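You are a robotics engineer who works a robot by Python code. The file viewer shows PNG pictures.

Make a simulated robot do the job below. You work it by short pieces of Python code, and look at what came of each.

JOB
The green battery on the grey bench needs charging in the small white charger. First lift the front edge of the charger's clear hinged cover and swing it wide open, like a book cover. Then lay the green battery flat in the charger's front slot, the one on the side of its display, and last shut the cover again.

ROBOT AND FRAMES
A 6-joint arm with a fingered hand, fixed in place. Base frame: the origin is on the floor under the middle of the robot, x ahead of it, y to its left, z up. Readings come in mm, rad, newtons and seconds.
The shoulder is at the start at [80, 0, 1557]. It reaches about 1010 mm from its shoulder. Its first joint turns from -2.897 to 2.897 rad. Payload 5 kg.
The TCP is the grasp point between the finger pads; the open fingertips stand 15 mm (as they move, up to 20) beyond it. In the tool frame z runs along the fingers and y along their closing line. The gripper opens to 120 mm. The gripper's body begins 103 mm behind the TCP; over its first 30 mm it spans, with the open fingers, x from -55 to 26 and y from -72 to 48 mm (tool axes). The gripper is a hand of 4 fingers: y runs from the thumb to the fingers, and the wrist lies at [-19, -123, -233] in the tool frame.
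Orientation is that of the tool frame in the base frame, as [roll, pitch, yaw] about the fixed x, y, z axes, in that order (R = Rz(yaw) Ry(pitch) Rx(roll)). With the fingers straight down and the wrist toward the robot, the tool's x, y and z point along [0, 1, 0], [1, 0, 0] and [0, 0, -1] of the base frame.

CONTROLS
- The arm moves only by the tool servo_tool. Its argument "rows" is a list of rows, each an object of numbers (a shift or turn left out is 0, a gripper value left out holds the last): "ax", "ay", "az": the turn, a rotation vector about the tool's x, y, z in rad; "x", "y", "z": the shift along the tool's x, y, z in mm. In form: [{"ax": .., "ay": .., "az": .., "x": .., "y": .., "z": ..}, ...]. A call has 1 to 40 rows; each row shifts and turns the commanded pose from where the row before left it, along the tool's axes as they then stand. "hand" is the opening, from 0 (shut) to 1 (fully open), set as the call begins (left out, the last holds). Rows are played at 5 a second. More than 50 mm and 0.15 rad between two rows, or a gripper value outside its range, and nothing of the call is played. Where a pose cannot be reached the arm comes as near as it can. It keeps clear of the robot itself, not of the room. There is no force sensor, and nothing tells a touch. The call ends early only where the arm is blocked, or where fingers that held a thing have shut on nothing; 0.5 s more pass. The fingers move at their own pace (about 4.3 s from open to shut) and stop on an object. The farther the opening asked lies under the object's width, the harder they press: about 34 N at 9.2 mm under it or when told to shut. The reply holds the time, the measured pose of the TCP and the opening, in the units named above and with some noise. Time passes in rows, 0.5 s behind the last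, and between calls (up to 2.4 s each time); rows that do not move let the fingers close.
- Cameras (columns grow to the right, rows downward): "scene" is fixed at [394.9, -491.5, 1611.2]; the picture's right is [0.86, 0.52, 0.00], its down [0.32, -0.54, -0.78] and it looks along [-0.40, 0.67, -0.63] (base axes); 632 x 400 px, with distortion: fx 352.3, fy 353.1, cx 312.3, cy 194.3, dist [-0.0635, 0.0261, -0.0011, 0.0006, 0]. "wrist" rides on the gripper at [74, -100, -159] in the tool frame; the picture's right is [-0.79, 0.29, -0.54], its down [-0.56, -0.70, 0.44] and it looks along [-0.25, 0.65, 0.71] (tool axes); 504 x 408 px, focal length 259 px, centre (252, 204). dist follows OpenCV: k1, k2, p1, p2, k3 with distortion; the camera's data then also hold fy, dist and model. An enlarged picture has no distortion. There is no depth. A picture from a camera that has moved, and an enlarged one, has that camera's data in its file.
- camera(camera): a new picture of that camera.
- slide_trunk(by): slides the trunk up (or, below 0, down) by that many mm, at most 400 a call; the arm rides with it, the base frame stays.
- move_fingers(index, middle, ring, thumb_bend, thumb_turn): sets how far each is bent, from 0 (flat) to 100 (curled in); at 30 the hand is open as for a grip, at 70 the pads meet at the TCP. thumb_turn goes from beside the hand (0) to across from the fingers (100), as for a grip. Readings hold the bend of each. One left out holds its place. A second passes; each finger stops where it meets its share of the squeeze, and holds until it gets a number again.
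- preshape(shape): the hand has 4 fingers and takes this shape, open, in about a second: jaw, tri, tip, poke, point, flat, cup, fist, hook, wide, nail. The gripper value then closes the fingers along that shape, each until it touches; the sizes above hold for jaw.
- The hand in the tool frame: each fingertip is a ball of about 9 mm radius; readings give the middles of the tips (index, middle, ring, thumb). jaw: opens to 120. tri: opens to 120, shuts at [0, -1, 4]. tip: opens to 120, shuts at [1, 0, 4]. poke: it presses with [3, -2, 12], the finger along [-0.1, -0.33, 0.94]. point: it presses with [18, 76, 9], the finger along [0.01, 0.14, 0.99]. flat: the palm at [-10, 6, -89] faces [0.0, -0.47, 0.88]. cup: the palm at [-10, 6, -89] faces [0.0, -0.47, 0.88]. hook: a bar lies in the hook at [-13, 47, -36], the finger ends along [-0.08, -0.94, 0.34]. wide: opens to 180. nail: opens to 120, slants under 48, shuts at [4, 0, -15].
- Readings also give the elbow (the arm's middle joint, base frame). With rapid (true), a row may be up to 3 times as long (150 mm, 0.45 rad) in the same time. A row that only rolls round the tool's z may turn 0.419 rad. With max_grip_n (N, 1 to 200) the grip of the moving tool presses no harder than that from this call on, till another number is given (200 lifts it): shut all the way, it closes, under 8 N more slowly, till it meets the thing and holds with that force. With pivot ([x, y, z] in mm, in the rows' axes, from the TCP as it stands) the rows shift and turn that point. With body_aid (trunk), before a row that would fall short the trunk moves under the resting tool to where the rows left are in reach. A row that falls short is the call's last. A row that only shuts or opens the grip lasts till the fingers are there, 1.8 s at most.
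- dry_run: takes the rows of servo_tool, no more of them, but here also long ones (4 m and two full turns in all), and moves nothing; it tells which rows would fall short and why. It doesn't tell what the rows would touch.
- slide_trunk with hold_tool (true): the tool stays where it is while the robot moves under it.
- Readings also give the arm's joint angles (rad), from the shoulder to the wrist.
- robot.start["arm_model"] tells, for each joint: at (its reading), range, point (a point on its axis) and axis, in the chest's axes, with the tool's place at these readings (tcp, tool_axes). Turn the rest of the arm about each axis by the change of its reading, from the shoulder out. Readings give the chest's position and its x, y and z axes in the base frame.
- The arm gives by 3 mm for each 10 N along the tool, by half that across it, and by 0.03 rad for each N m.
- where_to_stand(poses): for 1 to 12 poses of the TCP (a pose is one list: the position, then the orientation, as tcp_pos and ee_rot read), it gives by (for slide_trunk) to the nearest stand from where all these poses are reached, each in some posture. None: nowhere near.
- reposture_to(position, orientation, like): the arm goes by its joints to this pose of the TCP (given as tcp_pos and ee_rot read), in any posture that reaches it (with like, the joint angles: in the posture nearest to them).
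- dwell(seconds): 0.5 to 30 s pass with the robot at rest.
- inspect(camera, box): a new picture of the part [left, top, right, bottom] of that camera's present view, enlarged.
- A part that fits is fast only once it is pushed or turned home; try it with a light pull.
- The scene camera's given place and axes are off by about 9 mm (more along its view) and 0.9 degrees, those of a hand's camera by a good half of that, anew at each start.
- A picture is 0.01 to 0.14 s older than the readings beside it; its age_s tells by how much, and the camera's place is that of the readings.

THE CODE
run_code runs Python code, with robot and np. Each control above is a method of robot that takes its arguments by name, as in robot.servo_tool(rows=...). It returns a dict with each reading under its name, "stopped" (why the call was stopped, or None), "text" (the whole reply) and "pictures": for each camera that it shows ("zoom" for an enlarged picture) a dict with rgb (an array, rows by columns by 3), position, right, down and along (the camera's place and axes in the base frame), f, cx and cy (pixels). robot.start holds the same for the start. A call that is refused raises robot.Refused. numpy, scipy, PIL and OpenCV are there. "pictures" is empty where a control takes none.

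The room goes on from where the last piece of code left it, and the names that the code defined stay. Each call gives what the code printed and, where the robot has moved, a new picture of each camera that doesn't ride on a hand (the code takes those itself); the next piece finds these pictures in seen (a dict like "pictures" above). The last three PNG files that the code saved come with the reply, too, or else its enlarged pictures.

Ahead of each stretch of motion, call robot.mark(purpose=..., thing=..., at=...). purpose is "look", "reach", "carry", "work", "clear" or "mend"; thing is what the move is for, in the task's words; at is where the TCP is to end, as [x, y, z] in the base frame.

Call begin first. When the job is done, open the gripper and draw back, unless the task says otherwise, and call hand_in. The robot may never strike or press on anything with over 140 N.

Request:
begin()

```text
The code runs in /workdir/runs/start0.
t: 0.0
tcp_pos: [-69.0, 592.0, 1075.1]
ee_rot: [-3.141, -0.001, 1.572]
width: 119.7
shape: jaw
bend: [30.0, 30.0, 30.0, 30.0, 97.0]
fingertips: [[8.1, 67.9, 4.9], [-14.1, 69.2, 4.9], [-36.2, 69.2, -0.4], [0.2, -68.5, 2.3]]
joint angles: [-2.016, 0.707, 0.0, 1.082, -0.644, -2.011, 1.799]
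elbow: [-44.5, 267.4, 1273.9]
trunk travel left (down, up): [-836.0, 4.0]
chest position: [-0.4, -0.1, 1556.6]
chest axes: [[1.0, -0.0002, 0.0], [0.0002, 1.0, -0.0002], [0.0, 0.0002, 1.0]]
at 0 s; pictures: scene
```

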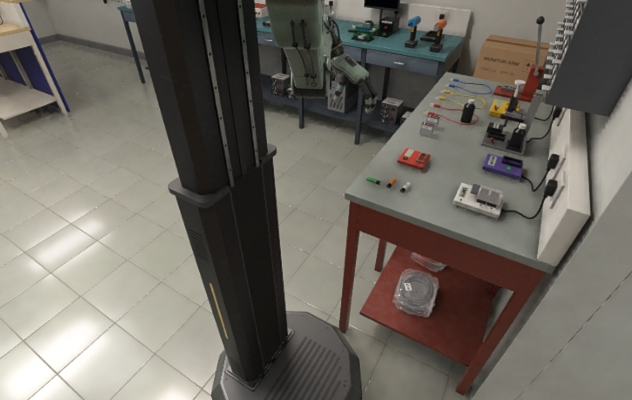

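```python
print(robot.start.keys())
print(robot.start['arm_model'])
from PIL import Image
def save(p,name,s=1):
    im=Image.fromarray(np.asarray(p['rgb']).astype(np.uint8))
    if s!=1: im=im.resize((int(im.width*s),int(im.height*s)),Image.LANCZOS)
    im.save(name)
z1=robot.inspect(camera='scene',box=[340,110,560,260]); save(z1['pictures']['zoom'],'z1.png')
z2=robot.inspect(camera='scene',box=[440,170,520,230]); save(z2['pictures']['zoom'],'z2.png')
z3=robot.inspect(camera='scene',box=[355,160,425,205]); save(z3['pictures']['zoom'],'z3.png')
for z in (z1,z2,z3):
    p=z['pictures']['zoom']; print({k:(v if k!='rgb' else v.shape) for k,v in p.items()})
print(z1['text'])
print({k:(v if k!='rgb' else v.shape) for k,v in robot.start['pictures']['scene'].items()})
```

```text
dict_keys(['stopped', 'text', 't', 'tcp_pos', 'ee_rot', 'width', 'shape', 'bend', 'fingertips', 'joint angles', 'elbow', 'trunk travel left (down, up)', 'chest position', 'chest axes', 'pictures', 'arm_model'])
{'at': [-2.01498, 0.70599, 0.0, 1.08263, -0.64385, -2.00992, 1.79943], 'range': [[-2.86234, 2.86234], [-1.15192, 2.16421], [0.0, 0.0], [0.03491, 2.56563], [-2.86234, 2.86234], [-2.00713, 2.00713], [-3.00197, 3.00197]], 'point': [[80.0, -0.4, 105.1], [80.0, -0.3, 0.1], [46.0, 71.2, -92.9], [-46.2, 264.8, -284.5], [-95.4, 368.3, -298.8], [-192.4, 572.0, -248.8], [-150.2, 572.0, -304.7]], 'axis': [[0.0, 0.0002, -1.0], [0.903, 0.4297, 0.0001], [0.0, 0.0, 0.0], [0.903, 0.4297, 0.0001], [-0.4196, 0.8816, 0.2163], [0.7779, 0.2264, 0.5861], [0.6018, 0.0, -0.7987]], 'slides': [False, False, False, False, False, False, False], 'tcp': [-69.4, 591.5, -481.8], 'tool_axes': [[0.0002, 1.0, 0.0002], [1.0, -0.0002, -0.0001], [-0.0001, 0.0002, -1.0]]}
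{'position': array([ 394.9, -491.5, 1611.2]), 'right': array([0.8567, 0.5158, 0.    ]), 'down': array([ 0.3239, -0.5381, -0.7782]), 'along': array([-0.4014,  0.6667, -0.6281]), 'f': 906.7, 'cx': -47.2, 'cy': 221.7, 'age_s': 0.116, 'rgb': (396, 632, 3)}
{'position': array([ 394.9, -491.5, 1611.2]), 'right': array([0.8567, 0.5158, 0.    ]), 'down': array([ 0.3239, -0.5381, -0.7782]), 'along': array([-0.4014,  0.6667, -0.6281]), 'f': 2285.0, 'cx': -788.1, 'cy': 159.3, 'age_s': 0.116, 'rgb': (396, 632, 3)}
{'position': array([ 394.9, -491.5, 1611.2]), 'right': array([0.8567, 0.5158, 0.    ]), 'down': array([ 0.3239, -0.5381, -0.7782]), 'along': array([-0.4014,  0.6667, -0.6281]), 'f': 3091.0, 'cx': -369.1, 'cy': 301.4, 'age_s': 0.116, 'rgb': (396, 632, 3)}
2.57 times; it has an f, cx and cy of its own
{'position': array([ 394.9, -491.5, 1611.2]), 'right': array([0.8567, 0.5158, 0.    ]), 'down': array([ 0.3239, -0.5381, -0.7782]), 'along': array([-0.4014,  0.6667, -0.6281]), 'f': 352.3, 'cx': 312.3, 'cy': 194.3, 'fy': 353.1, 'dist': array([-0.0635,  0.0261, -0.0011,  0.0006,  0.    ]), 'model': 'radial', 'age_s': 0.116, 'rgb': (400, 632, 3)}
at 0 s; pictures: z1.png, z2.png, z3.png
```

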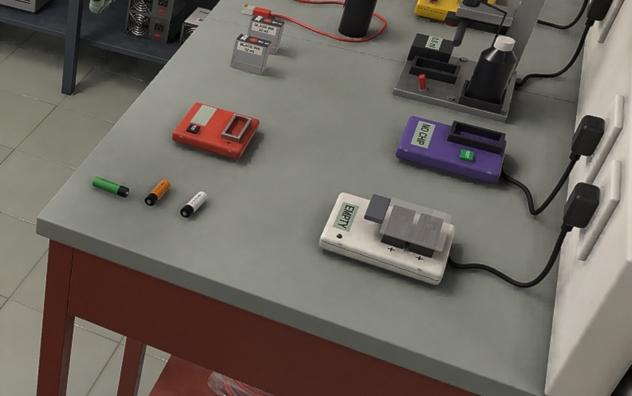

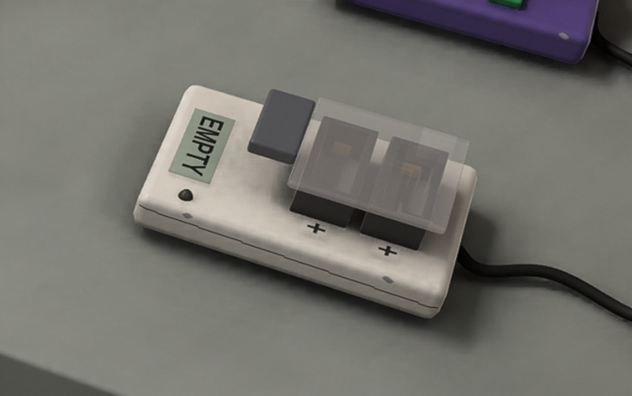

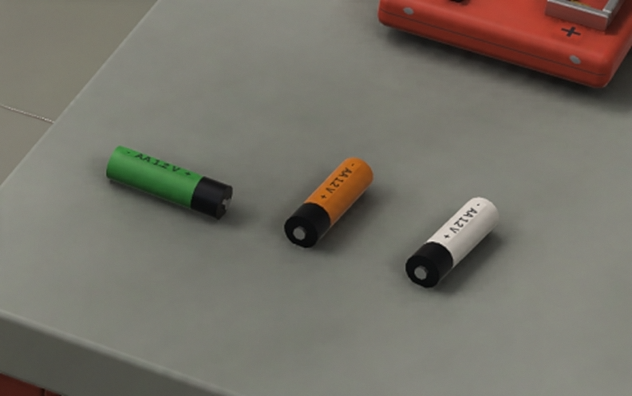

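```python
w=robot.camera(camera='wrist'); p=w['pictures']['wrist']; save(p,'w0.png',2)
print({k:(v if k!='rgb' else v.shape) for k,v in p.items()})
z4=robot.inspect(camera='scene',box=[462,178,510,214]); save(z4['pictures']['zoom'],'z4.png',2)
print({k:(v if k!='rgb' else v.shape) for k,v in z4['pictures']['zoom'].items()})
s0=robot.camera(camera='scene'); save(s0['pictures']['scene'],'s0.png',2)
def ray(p,u,v):
    x=(u-p['cx'])/p['f']; y=(v-p['cy'])/p.get('fy',p['f'])
    if 'dist' in p:
        import cv2
        K=np.array([[p['f'],0,p['cx']],[0,p['fy'],p['cy']],[0,0,1]])
        x,y=cv2.undistortPoints(np.array([[[u,v]]],float),K,np.array(p['dist']))[0,0]
    d=np.array(p['right'])*x+np.array(p['down'])*y+np.array(p['along'])
    return np.array(p['position'],float),d/np.linalg.norm(d)
def onz(p,u,v,z):
    o,d=ray(p,u,v); return o+d*(z-o[2])/d[2]
Z3=z3['pictures']['zoom'];Z2=z2['pictures']['zoom'];Z1=z1['pictures']['zoom']
for z in (700,750,800,850,900):
    a=onz(Z3,112,163,z);b=onz(Z3,227,203,z)
    print(z,a.round(),b.round(),np.linalg.norm(a-b), onz(Z1,37,222,z).round(), onz(Z2,280,125,z+40).round())
S=s0['pictures']['scene']
print(onz(S,344,332,0),onz(S,461,394,0),onz(S,379,271,0))
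```

```text
{'position': array([-169.6,  664.9, 1234.3]), 'right': array([ 0.2877, -0.7892,  0.5425]), 'down': array([-0.7008, -0.5597, -0.4424]), 'along': array([ 0.6527, -0.2528, -0.7141]), 'f': 259.1, 'cx': 252.0, 'cy': 204.0, 'age_s': 0.133, 'rgb': (408, 504, 3)}
{'position': array([ 394.9, -491.5, 1611.2]), 'right': array([0.8567, 0.5158, 0.    ]), 'down': array([ 0.3239, -0.5381, -0.7782]), 'along': array([-0.4014,  0.6667, -0.6281]), 'f': 3815.7, 'cx': -1592.5, 'cy': 177.9, 'age_s': 0.116, 'rgb': (396, 632, 3)}
700 [-39. 693. 700.] [ 23. 692. 700.] 61.726356758359906 [-72. 545. 700.] [387. 803. 740.]
750 [-15. 628. 750.] [ 43. 627. 750.] 58.33926518909082 [-46. 488. 750.] [387. 729. 790.]
800 [  9. 563. 800.] [ 63. 562. 800.] 54.95217361982173 [-20. 431. 800.] [388. 654. 840.]
850 [ 32. 498. 850.] [ 84. 497. 850.] 51.56508205055265 [  5. 374. 850.] [388. 580. 890.]
900 [ 56. 433. 900.] [104. 432. 900.] 48.177990481283615 [ 31. 317. 900.] [389. 506. 940.]
[ 57.33367202 372.56927082   0.        ] [631.00311576 368.89165743   0.        ] [ 56.56876369 815.19499909   0.        ]
at 0 s; pictures: w0.png, z4.png, s0.png
```

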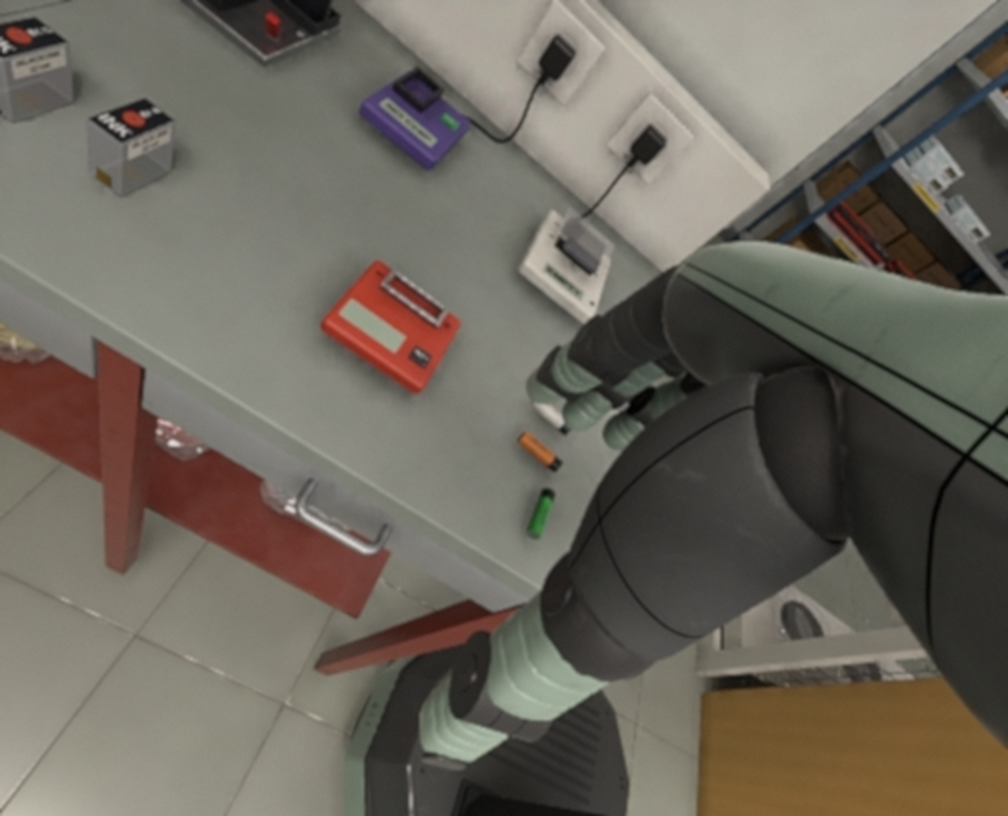

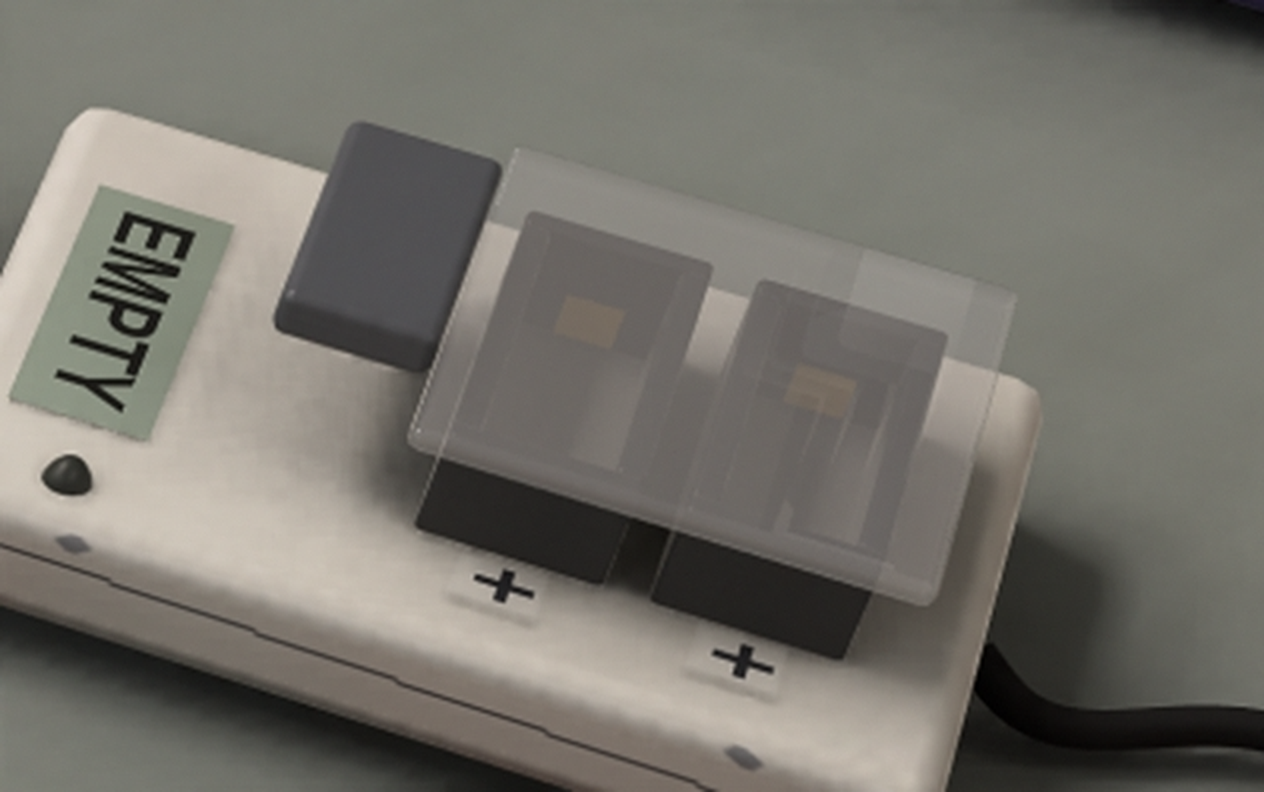

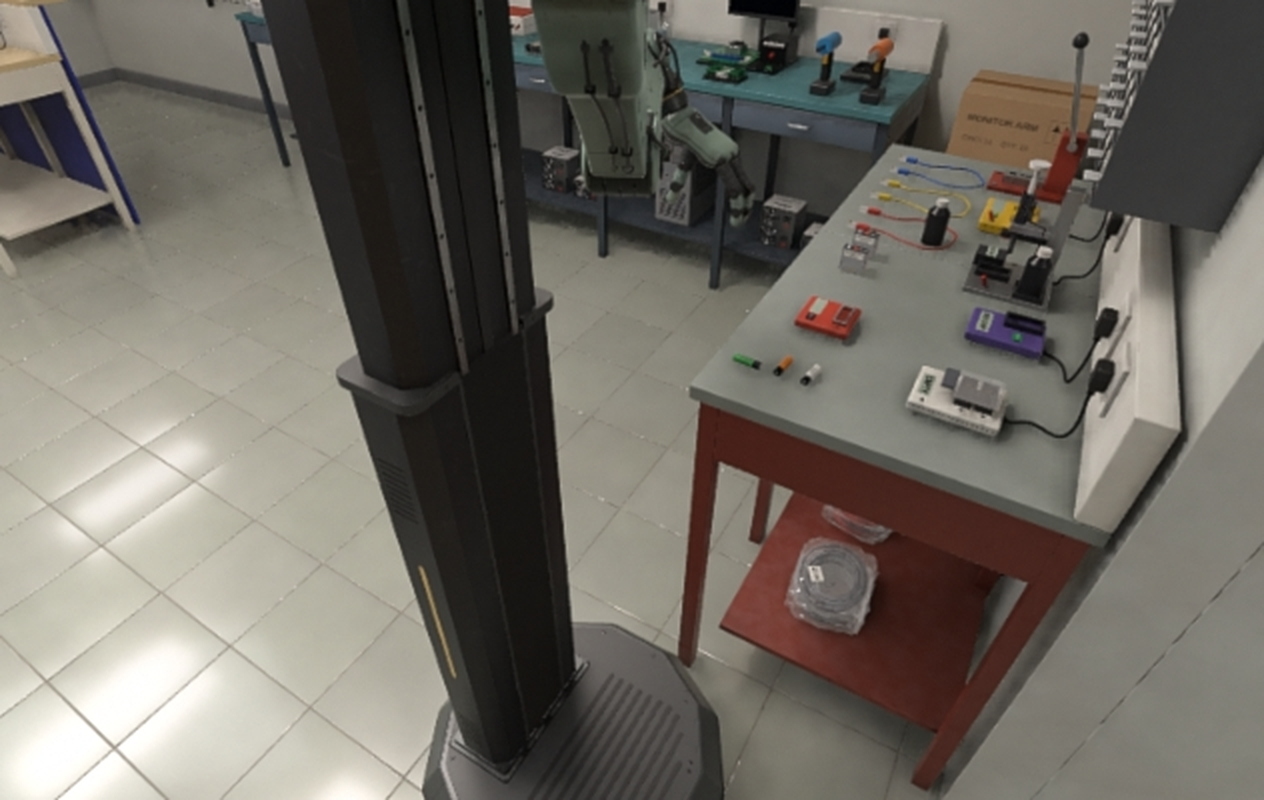

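```python
W0=w['pictures']['wrist']
def insp(cam,box,name,s=2):
    r=robot.inspect(camera=cam,box=box); p=r['pictures']['zoom']; save(p,name,s); print(name,p['rgb'].shape,p['f'],p['cx'],p['cy']); return p
WA=insp('wrist',[250,95,320,165],'wa.png')
WB=insp('wrist',[240,190,320,275],'wb.png')
WC=insp('wrist',[150,120,240,205],'wc.png')
```

```text
wa.png (408, 504, 3) 1510.1 59.7 635.3
wb.png (408, 504, 3) 1243.6 117.6 67.2
wc.png (408, 504, 3) 1243.6 525.6 403.2
at 0 s; pictures: wa.png, wb.png, wc.png
```

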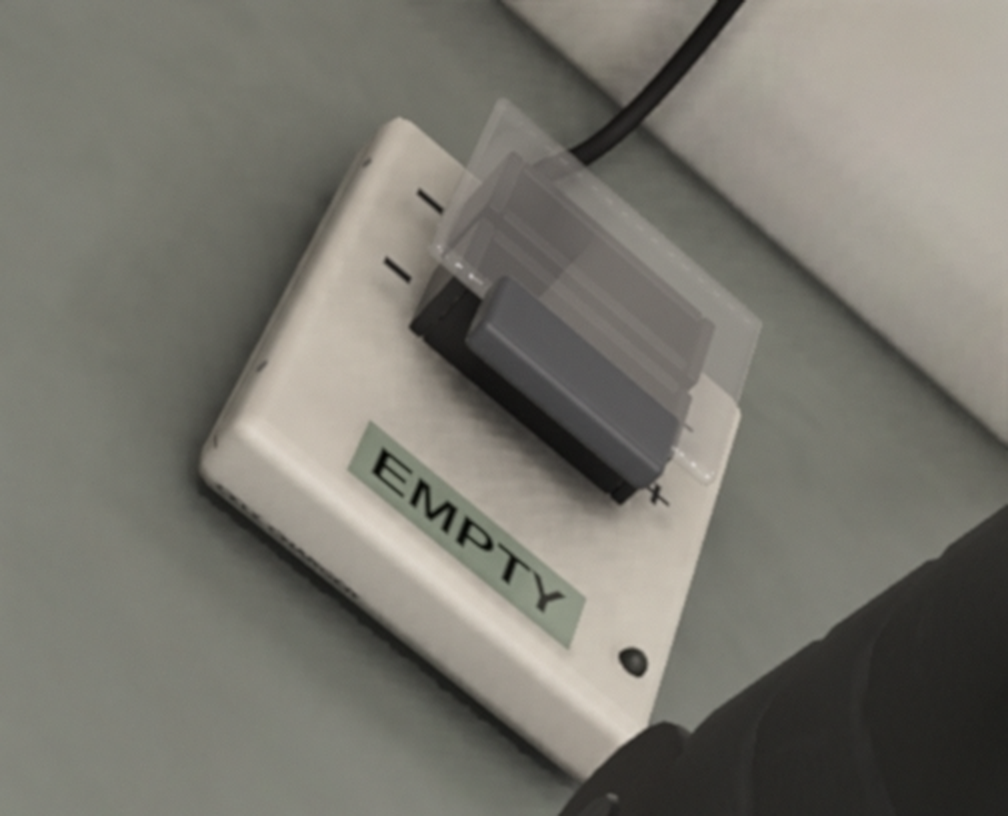

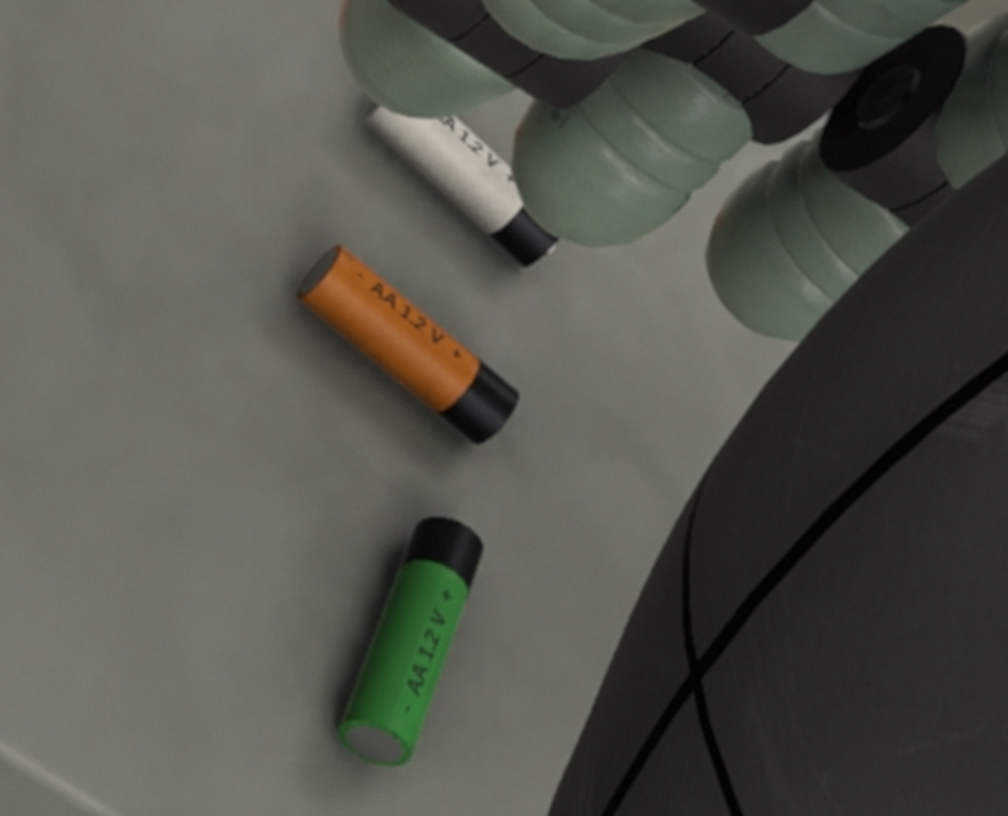

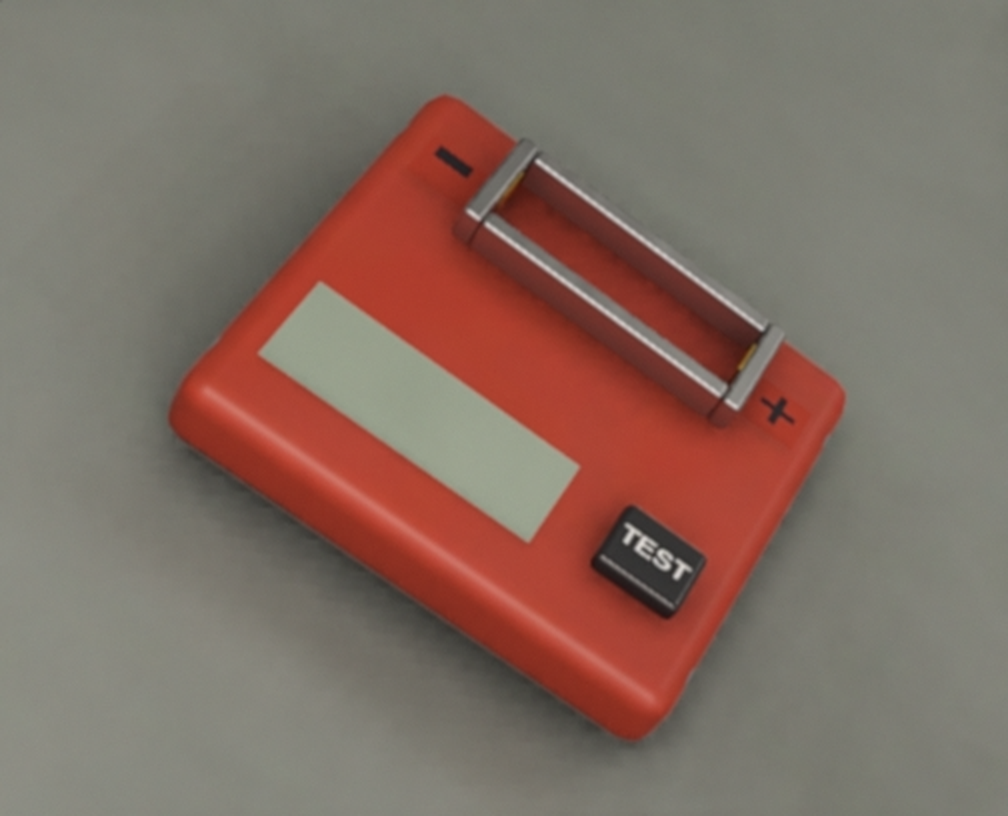

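```python
Z4=z4['pictures']['zoom']
def tri(obs):
    A=np.zeros((3,3));b=np.zeros(3);R=[]
    for p,u,v in obs:
        o,d=ray(p,u,v);M=np.eye(3)-np.outer(d,d);A+=M;b+=M@o;R.append((o,M))
    X=np.linalg.solve(A,b); return X,[round(float(np.linalg.norm(M@(X-o))),1) for o,M in R]
def proj(p,X):
    d=np.array(X,float)-p['position']; z=d@p['along']
    return np.array([p['cx']+p['f']*(d@p['right'])/z,p['cy']+p['f']*(d@p['down'])/z])
pts={'disp_f+':((100,186),(348,468)),'disp_b+':((234,225),(371,421)),'disp_b-':((148,441),(586,598)),'disp_f-':((9,400),(570,648)),
'led':((67,473),(633,661)),'plus1':((504,586),(656,494)),'cov_f+':((516,148),(437,245)),'cov_b+':((1018,293),(502,98)),'cov_b-':((935,590),(762,323)),'cov_f-':((410,432),(712,478)),
'tab_f+':((355,121),(483,322)),'tab_b+':((502,163),(505,277)),'tab_f-':((283,295),(661,470)),'tab_b-':((430,337),(683,420)),'slot_f-bot':((416,524),(622,503))}
np.set_printoptions(precision=1,suppress=True)
for k,(a,b) in pts.items():
    print(k,*tri([(Z4,a[0]/2,a[1]/2),(WA,b[0]/2,b[1]/2)]))
print('green -',*tri([(Z3,113,163),(WB,375/2,743/2)]))
print('green +',*tri([(Z3,224,202),(WB,447/2,540/2)]))
print('orange +',*tri([(Z3,300,232),(WB,498/2,418/2)]))
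print('red plus',*tri([(Z3,571,32),(WC,777/2,411/2)]))
```

```text
disp_f+ [349.4 564.8 897.1] [2.2, 2.2]
disp_b+ [368.9 564.7 897.1] [1.7, 1.7]
disp_b- [369.4 505.7 896.4] [1.9, 1.9]
disp_f- [349.9 505.4 896.6] [2.5, 2.5]
led [361.  491.1 897.1] [2.0, 2.0]
plus1 [420.4 497.7 896.5] [1.5, 1.5]
cov_f+ [401.6 573.8 918.6] [1.4, 1.4]
cov_b+ [470.8 574.3 918.2] [0.6, 0.6]
cov_b- [470.8 496.4 918.3] [0.6, 0.6]
cov_f- [401.7 496.9 918.1] [1.8, 1.8]
tab_f+ [379.7 559.9 924.2] [1.5, 1.5]
tab_b+ [400.2 559.5 924.2] [0.9, 0.9]
tab_f- [379.7 511.9 924. ] [2.0, 2.0]
tab_b- [399.8 511.1 924.9] [1.8, 1.8]
slot_f-bot [406.9 505.1 897.1] [1.7, 1.7]
green - [ 49.4 467.2 877.2] [5.4, 5.4]
green + [ 96.9 465.2 877.6] [4.6, 4.6]
orange + [129.6 462.  877.9] [4.3, 4.3]
red plus [180.1 626.4 894.6] [3.2, 3.2]
at 0 s; pictures: none, as the robot has not moved
```

```python
from scipy.spatial.transform import Rotation as Rot, Slerp
from scipy.optimize import least_squares
AM=robot.start['arm_model']; CH=np.array(robot.start['chest position'])
def fk(q,chest=None,allp=False):
    chest=CH if chest is None else chest
    R=np.eye(3);t=np.zeros(3);P=[]
    for i in range(7):
        a=np.array(AM['axis'][i]);p=np.array(AM['point'][i])
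        P.append(R@p+t+chest)
        if np.linalg.norm(a)<.5: continue
        Ri=Rot.from_rotvec(a/np.linalg.norm(a)*(q[i]-AM['at'][i])).as_matrix()
        t=R@(p-Ri@p)+t;R=R@Ri
    X=R@np.array(AM['tcp'])+t+chest; Rt=R@np.array(AM['tool_axes']).T
    return (X,Rt,P) if allp else (X,Rt)
idx=[0,1,3,4,5,6]; lo=np.array(AM['range'])[idx,0];hi=np.array(AM['range'])[idx,1]
def ik(X,R,q0,chest=None):
    def f(v):
        q=np.zeros(7);q[idx]=v;x,r=fk(q,chest)
        return np.r_[(x-X),200*Rot.from_matrix(r@R.T).as_rotvec()]
    s=least_squares(f,np.clip(np.array(q0)[idx],lo+1e-4,hi-1e-4),bounds=(lo,hi))
    q=np.zeros(7);q[idx]=s.x;return q,np.linalg.norm(s.fun)
def Rdown(yaw_deg): # yaw = direction of tool y in base
    a=np.radians(yaw_deg);y=np.array([np.cos(a),np.sin(a),0]);z=np.array([0,0,-1.]);return np.c_[np.cross(y,z),y,z]
def Rb(ax,deg): return Rot.from_euler(ax,deg,degrees=True).as_matrix()
np.set_printoptions(precision=2,suppress=True)
q0=robot.start['joint angles']
for name,X,R in [('tab',[390,535,922],Rdown(90)),('tab up',[470,535,1000],Rdown(90)),('tab open',[500,535,995],Rdown(90)),('tab open tilt',[500,535,995],Rb('y',15)@Rdown(90)),('tab tilt',[390,535,922],Rb('y',-30)@Rdown(90)),('bat',[73,466,884],Rdown(90)),('bat up',[73,466,980],Rdown(90)),('slot',[420,535,925],Rdown(0)),('slot up',[420,535,1020],Rdown(0)),('slot tilt',[420,535,925],Rb('y',-15)@Rdown(0))]:
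    q,e=ik(np.array(X,float),R,q0);print(name,q,round(e,1),'elbow',fk(q,allp=True)[2][3].round(),'wrist',fk(q,allp=True)[2][5].round())
def onx(p,u,v,x):
    o,d=ray(p,u,v); return o+d*(x-o[0])/d[0]
def ony(p,u,v,y):
    o,d=ray(p,u,v); return o+d*(y-o[1])/d[1]
print('bench back',onz(S,1105/2,538/2,870),'panel front',onz(S,1075/2,517/2,870))
for x in (660,680):
    c=onx(S,1218/2,232/2,x);print('cab',c,ony(S,1092/2,207/2,c[1]))
print('plug',tri([(S,1102/2,375/2),(W0,647/2,143/2)]))
```

```text
tab [-0.9   0.38  0.    1.19  0.44 -1.08 -0.79] 0.0 elbow [ 197.  147. 1194.] wrist [ 409.  412. 1155.]
tab up [-0.79  0.53  0.    1.18  0.46 -1.25 -0.83] 0.0 elbow [ 248.  170. 1225.] wrist [ 489.  412. 1233.]
tab open [-0.75  0.6   0.    1.05  0.49 -1.21 -0.89] 0.0 elbow [ 270.  178. 1242.] wrist [ 519.  412. 1228.]
tab open tilt [-0.69  0.79  0.    0.66  0.68 -1.24 -0.95] 0.0 elbow [ 323.  201. 1297.] wrist [ 579.  412. 1215.]
tab tilt [-1.1   0.21  0.    1.38 -0.12 -0.79 -0.6 ] 0.0 elbow [ 135.  109. 1167.] wrist [ 290.  412. 1134.]
bat [-1.53 -0.09  0.    1.68  0.03 -0.95 -0.05] 0.0 elbow [  80.    3. 1148.] wrist [  92.  343. 1117.]
bat up [-1.53 -0.08  0.    1.95  0.02 -1.23 -0.04] 0.0 elbow [  80.    7. 1148.] wrist [  92.  343. 1213.]
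slot [-1.17  0.48  0.    1.04 -0.61 -1.29  1.28] 0.0 elbow [ 166.  204. 1214.] wrist [ 297.  516. 1158.]
slot up [-1.17  0.47  0.    1.33 -0.59 -1.53  1.11] 0.0 elbow [ 165.  203. 1212.] wrist [ 297.  516. 1253.]
slot tilt [-1.27  0.44  0.    0.98 -0.92 -1.24  1.5 ] 0.0 elbow [ 142.  200. 1206.] wrist [ 241.  516. 1118.]
bench back [644.6  354.53 870.  ] panel front [605.35 374.6  870.  ]
cab [ 660.    723.83 1169.19] [ 495.51  723.83 1167.33]
cab [ 680.    815.51 1135.84] [ 503.1   815.51 1133.84]
plug (array([ 580.64,  537.95, 1001.44]), [0.2, 0.2])
at 0 s; pictures: none, as the robot has not moved
```

```python
ZC=insp('scene',[480,0,632,200],'zc.png')
```

```text
zc.png (396, 632, 3) 674.1 -30.6 383.8
at 0 s; pictures: zc.png
```

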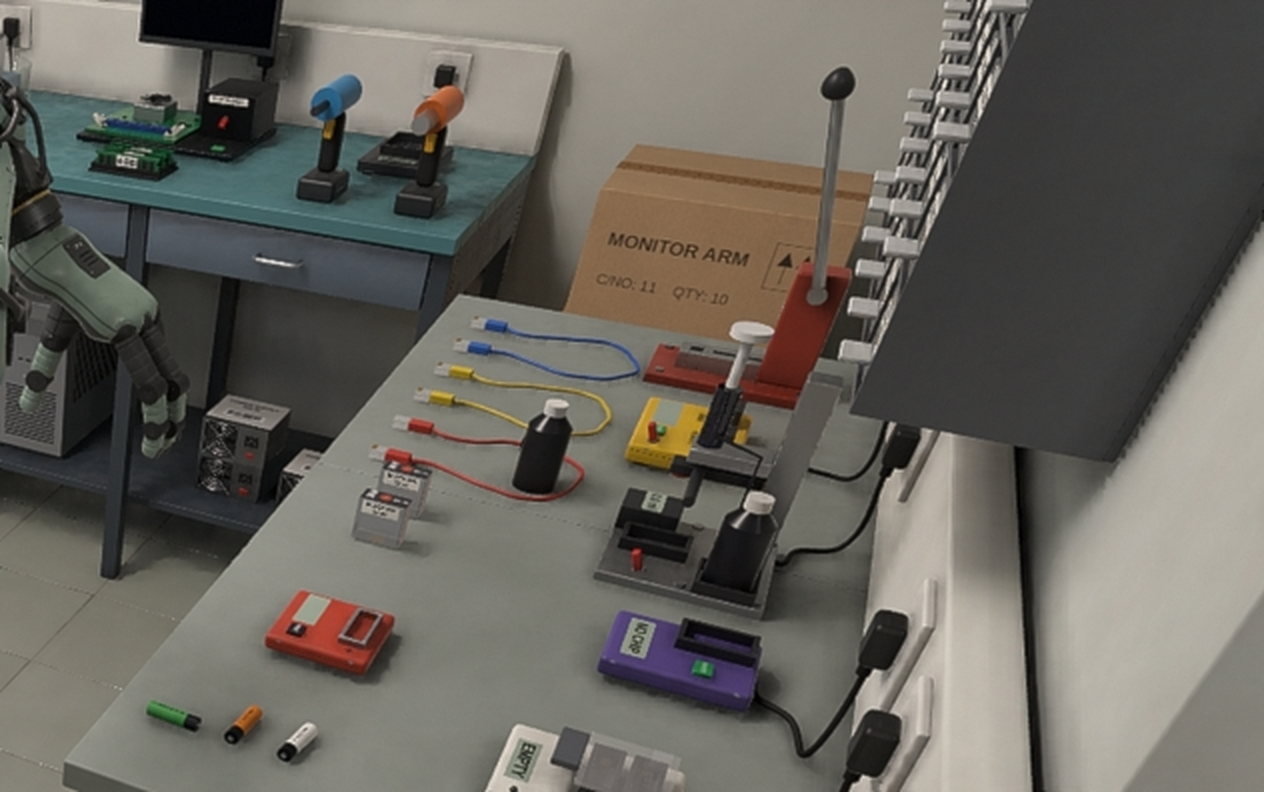

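```python
def Rof(r): return Rot.from_euler('xyz',r['ee_rot']).as_matrix()
CMD=[np.array([-69.4,591.7,1075.0]),Rdown(0)]
def rows_for(poses,start=None):
    X,R=CMD if start is None else start;rows=[]
    for X2,R2 in poses:
        d=R.T@(np.array(X2,float)-X);a=Rot.from_matrix(R.T@R2).as_rotvec()
        rows.append(dict(x=float(d[0]),y=float(d[1]),z=float(d[2]),ax=float(a[0]),ay=float(a[1]),az=float(a[2])));X,R=np.array(X2,float),R2
    return rows
def ease(n,k=0.3):
    t=np.linspace(0,1,400);v=np.minimum(1,np.minimum(t,1-t)/k+0.05);s=np.r_[0,np.cumsum((v[1:]+v[:-1])/2)];s/=s[-1]
    return np.interp(np.arange(1,n+1)/n,t,s)
def bez(P,t):
    P=[np.array(p,float) for p in P]
    while len(P)>1:P=[a*(1-t)+b*t for a,b in zip(P,P[1:])]
    return P[0]
def path(X,R=None,ctrl=(),step=35,astep=0.11,rspan=(0,1)):
    X0,R0=CMD;R=R0 if R is None else R
    ts=np.linspace(0,1,300);C=np.array([bez([X0,*ctrl,X],t) for t in ts]);L=np.r_[0,np.cumsum(np.linalg.norm(np.diff(C,axis=0),axis=1))]
    ang=np.linalg.norm(Rot.from_matrix(R0.T@R).as_rotvec())/(rspan[1]-rspan[0])
    n=max(2,int(np.ceil(1.36*max(L[-1]/step,ang/astep))));sl=Slerp([0,1],Rot.from_matrix([R0,R]));out=[]
    for s in ease(n):
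        p=np.array([np.interp(s*L[-1],L,C[:,i]) for i in range(3)])
        out.append((p,sl(float(np.clip((s-rspan[0])/(rspan[1]-rspan[0]),0,1))).as_matrix()))
    return out
def rep(r):
    global LAST;LAST=r
    print('t',r['t'],'stop',r['stopped'],'tcp',r['tcp_pos'],'err',np.array(r['tcp_pos'])-CMD[0],'rot err deg',np.degrees(Rot.from_matrix(Rof(r)@CMD[1].T).as_rotvec()),'\n w',r['width'],r.get('bend'),r.get('fingertips'),'\n q',r['joint angles'],r.get('chest position'))
def go(poses,**kw):
    r=robot.servo_tool(rows=rows_for(poses),**kw)
    CMD[0],CMD[1]=np.array(poses[-1][0],float),poses[-1][1];rep(r)
    if r['stopped']:print(r['text'])
    return r
def wpic(name,s=2):
    p=robot.camera(camera='wrist')['pictures']['wrist'];save(p,name,s);return p
P=path([380,535,995],Rdown(90),ctrl=[[280,540,1075]])
print(len(P),robot.dry_run(rows=rows_for(P))['text'])
robot.mark(purpose='reach',thing="front edge of the charger's cover",at=[390,535,921])
r=robot.preshape(shape='tip');rep(r)
r=go(P,hand=0.62)
W1=wpic('w1.png')
```

```text
20 every row is in reach
fingertips at the last pose, as now bent (base frame): [[372.0, 603.0, 991.0], [394.0, 604.0, 990.0], [416.0, 604.0, 995.0], [380.0, 466.0, 993.0]]
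t 0.9 stop None tcp [-69.4, 591.9, 1075.1] err [0.  0.2 0.1] rot err deg [0.06 0.03 0.07] 
 w 116.0 [32.0, 90.0, 94.0, 30.0, 97.0] [[0.0, 64.5, 5.0], [-12.7, -3.7, -49.3], [-33.7, -7.8, -63.1], [-0.4, -70.1, 1.3]] 
 q [-2.016, 0.707, 0.0, 1.082, -0.644, -2.011, 1.799] [-0.5, -0.1, 1556.6]
t 5.4 stop None tcp [379.7, 536.9, 995.4] err [-0.3  1.9  0.4] rot err deg [ 0.15  0.06 -0.21] 
 w 74.7 [44.0, 93.0, 95.0, 46.0, 100.0] [[0.2, 46.9, 4.7], [-12.5, -4.2, -56.1], [-33.4, -8.2, -65.4], [1.2, -46.6, 4.3]] 
 q [-0.913, 0.365, 0.0, 1.431, 0.394, -1.279, -0.667] [-0.2, -0.1, 1556.6]
at 5 s; pictures: scene, w1.png
```

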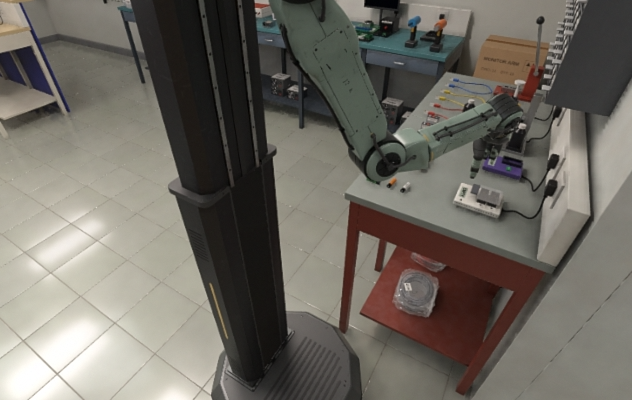

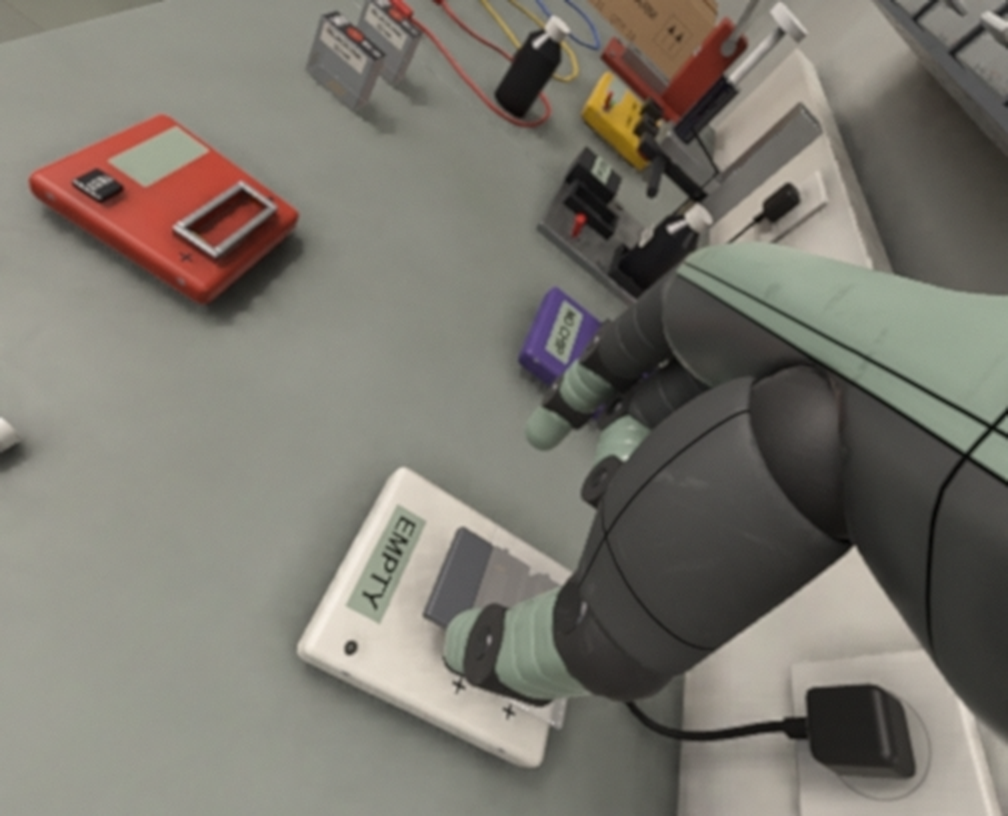

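```python
R1=LAST
W1A=insp('wrist',[145,228,300,390],'w1a.png')
W1B=insp('wrist',[10,50,155,160],'w1b.png')
S1A=insp('scene',[440,130,530,225],'s1a.png')
for p in (W1,W1A,W1B): print(p['position'],p['right']*100,p['along']*100)
```

```text
w1a.png (408, 504, 3) 652.5 326.3 -60.4
w1b.png (408, 504, 3) 900.5 841.2 548.1
s1a.png (396, 632, 3) 1439.5 -401.4 267.1
[ 305.8  436.4 1154.1] [79.05 28.39 54.27] [ 25.5   65.3  -71.31]
[ 305.8  436.4 1154.1] [79.05 28.39 54.27] [ 25.5   65.3  -71.31]
[ 305.8  436.4 1154.1] [79.05 28.39 54.27] [ 25.5   65.3  -71.31]
at 5 s; pictures: w1a.png, w1b.png, s1a.png
```

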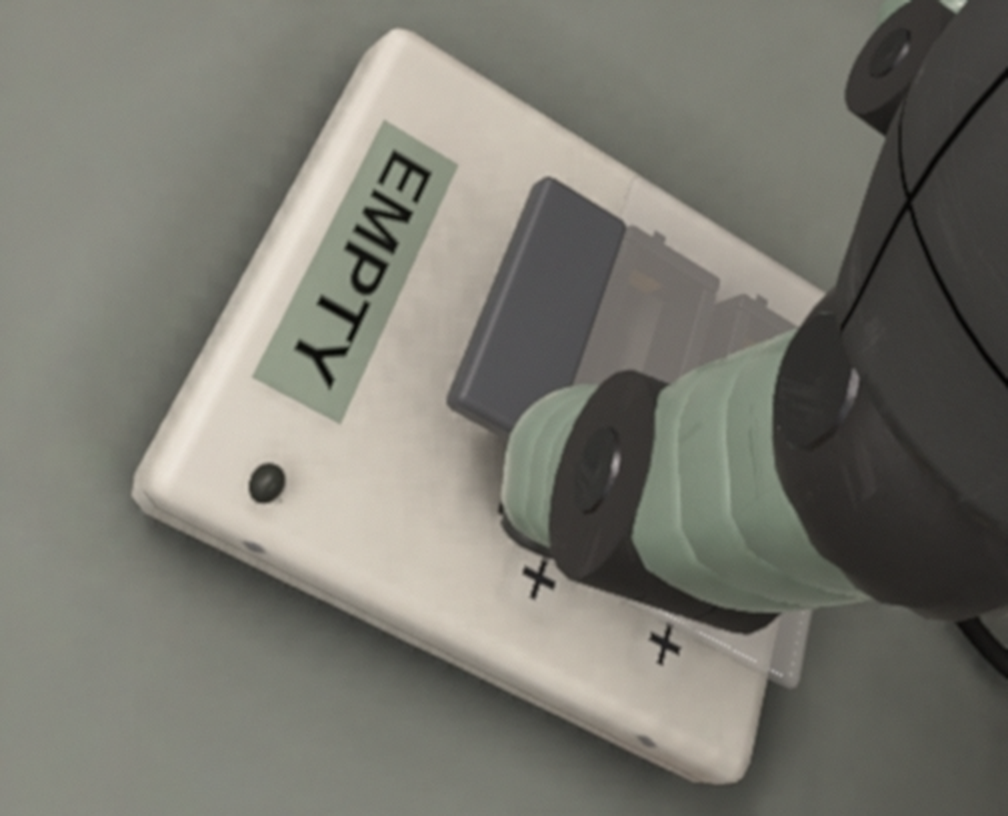

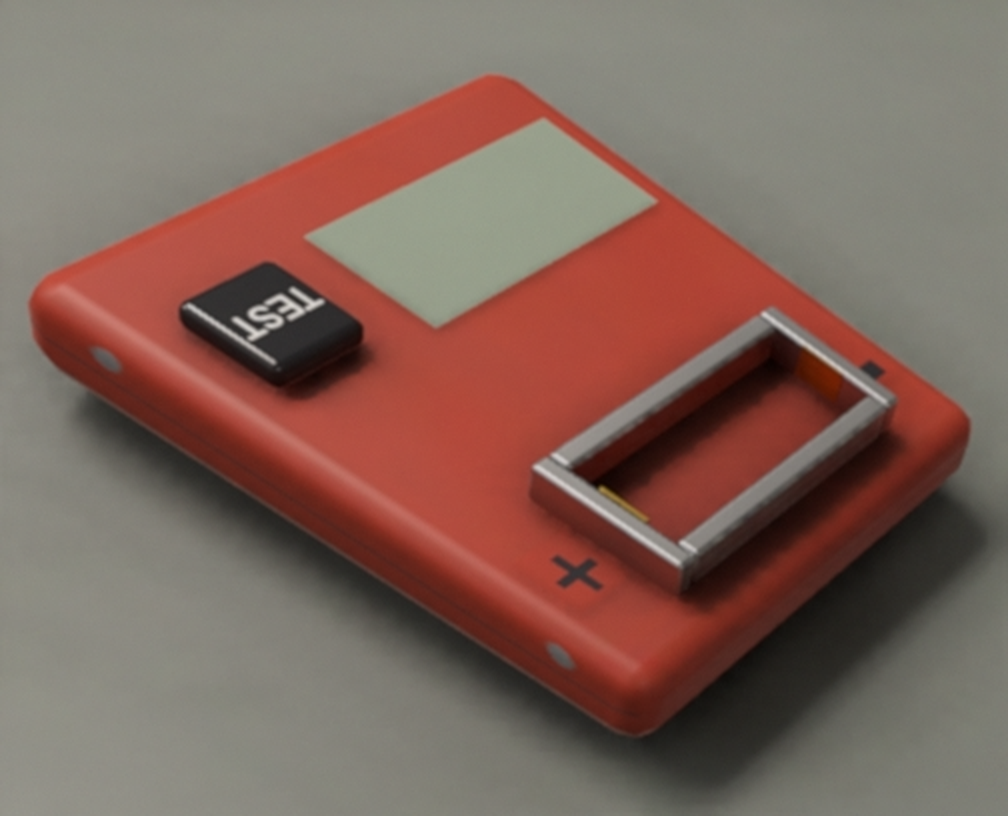

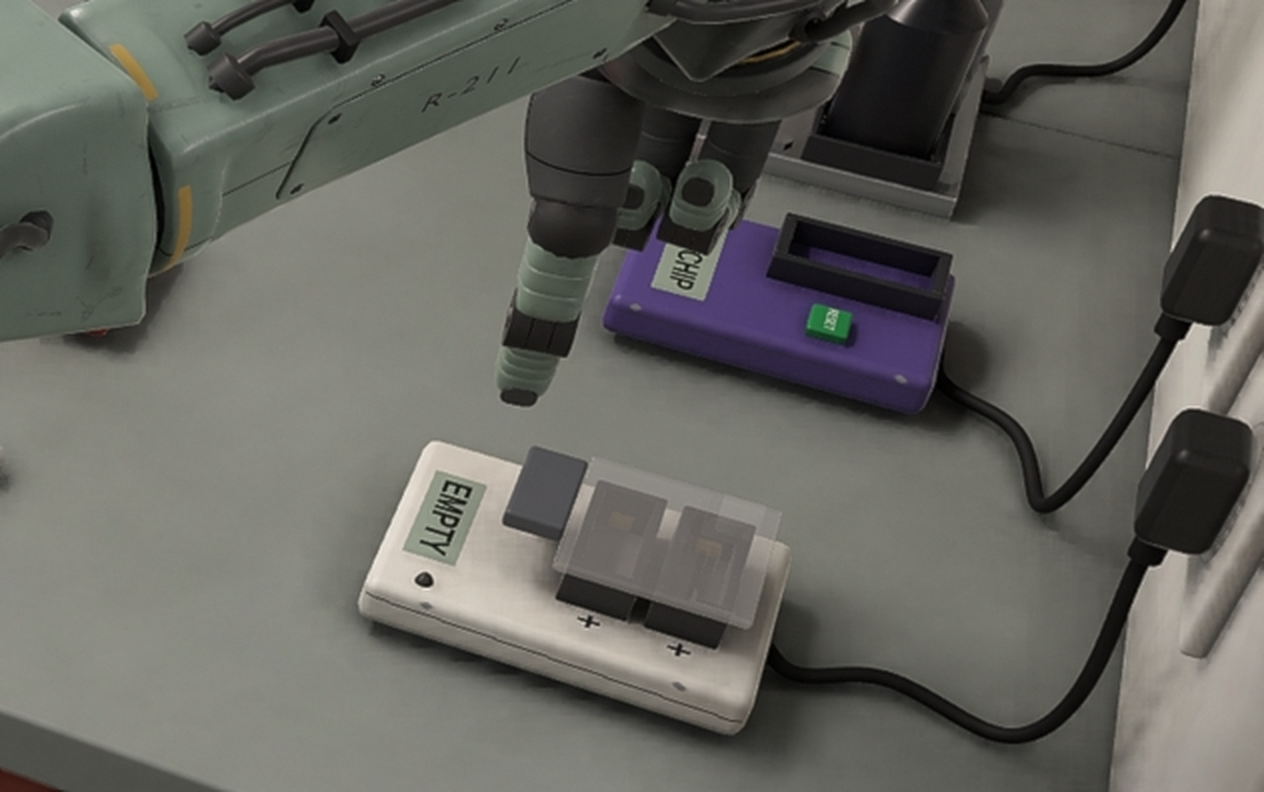

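```python
OBS=[] # (name, view id, pic, u, v, sigma px)
def add(view,p,d,s=2,sig=1.0):
    for k,(u,v) in d.items(): OBS.append((k,view,p,u/s,v/s,sig))
add('S',Z4,{k:a for k,(a,b) in pts.items() if not k.startswith('tab')}); add('W0',WA,{k:b for k,(a,b) in pts.items() if not k.startswith('tab')})
add('S',Z4,{'plus2':(743,661),'screw1':(73,544),'screw2':(743,758)})
add('W1',W1A,{'disp_f+':(386,120),'disp_b+':(458,164),'disp_b-':(341,424),'disp_f-':(252,377),'led':(267,483),'plus1':(539,579),'plus2':(665,645),'screw1':(254,546),'screw2':(646,741),'cov_b-':(799,684),'cov_f+':(633,176)})
add('W0',WC,{'r_f+':(258,353),'r_b+':(320,281),'r_b-':(580,467),'r_f-':(529,543),'r_plus':(777,411)})
add('W1',W1B,{'r_f+':(544,118),'r_b+':(658,201),'r_b-':(437,328),'r_f-':(305,237),'r_plus':(576,573)})
add('S',Z3,{'r_plus':(571,32)},s=1); add('S',Z3,{'g-':(113,163),'g+':(224,202)},s=1,sig=3); add('W0',WB,{'g-':(375,743),'g+':(447,540)},sig=2)
add('S',Z3,{'r_s1':(408,11),'r_s2':(575,60)},s=1); add('W1',W1B,{'r_s1':(106,360),'r_s2':(560,656)})
SR=insp('scene',[390,140,440,175],'sr.png')
W1C=insp('wrist',[245,175,315,235],'w1c.png')
SP=insp('scene',[470,145,530,185],'sp.png')
for t in R1['fingertips']:
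    X=np.array(R1['tcp_pos'])+Rof(R1)@t; print(X,2*proj(W1C,X),2*proj(SP,X),2*proj(W1A,X))
```

```text
sr.png (396, 632, 3) 3957.7 -845.0 612.7
w1c.png (408, 504, 3) 1761.8 61.6 197.2
sp.png (396, 632, 3) 3415.4 -1534.3 485.5
[379.66 583.81 990.82] [300.18 548.57] [256.25 352.3 ] [718.14 -63.7 ]
[ 392.24  532.51 1051.48] [1013.63  979.3 ] [401.15 203.67] [982.38  95.82]
[ 413.14  528.41 1060.75] [1502.82 1232.24] [564.75 202.71] [1163.56  189.5 ]
[378.33 490.32 990.98] [-206.  1947.7] [131.17 639.29] [530.68 454.48]
at 5 s; pictures: sr.png, w1c.png, sp.png
```

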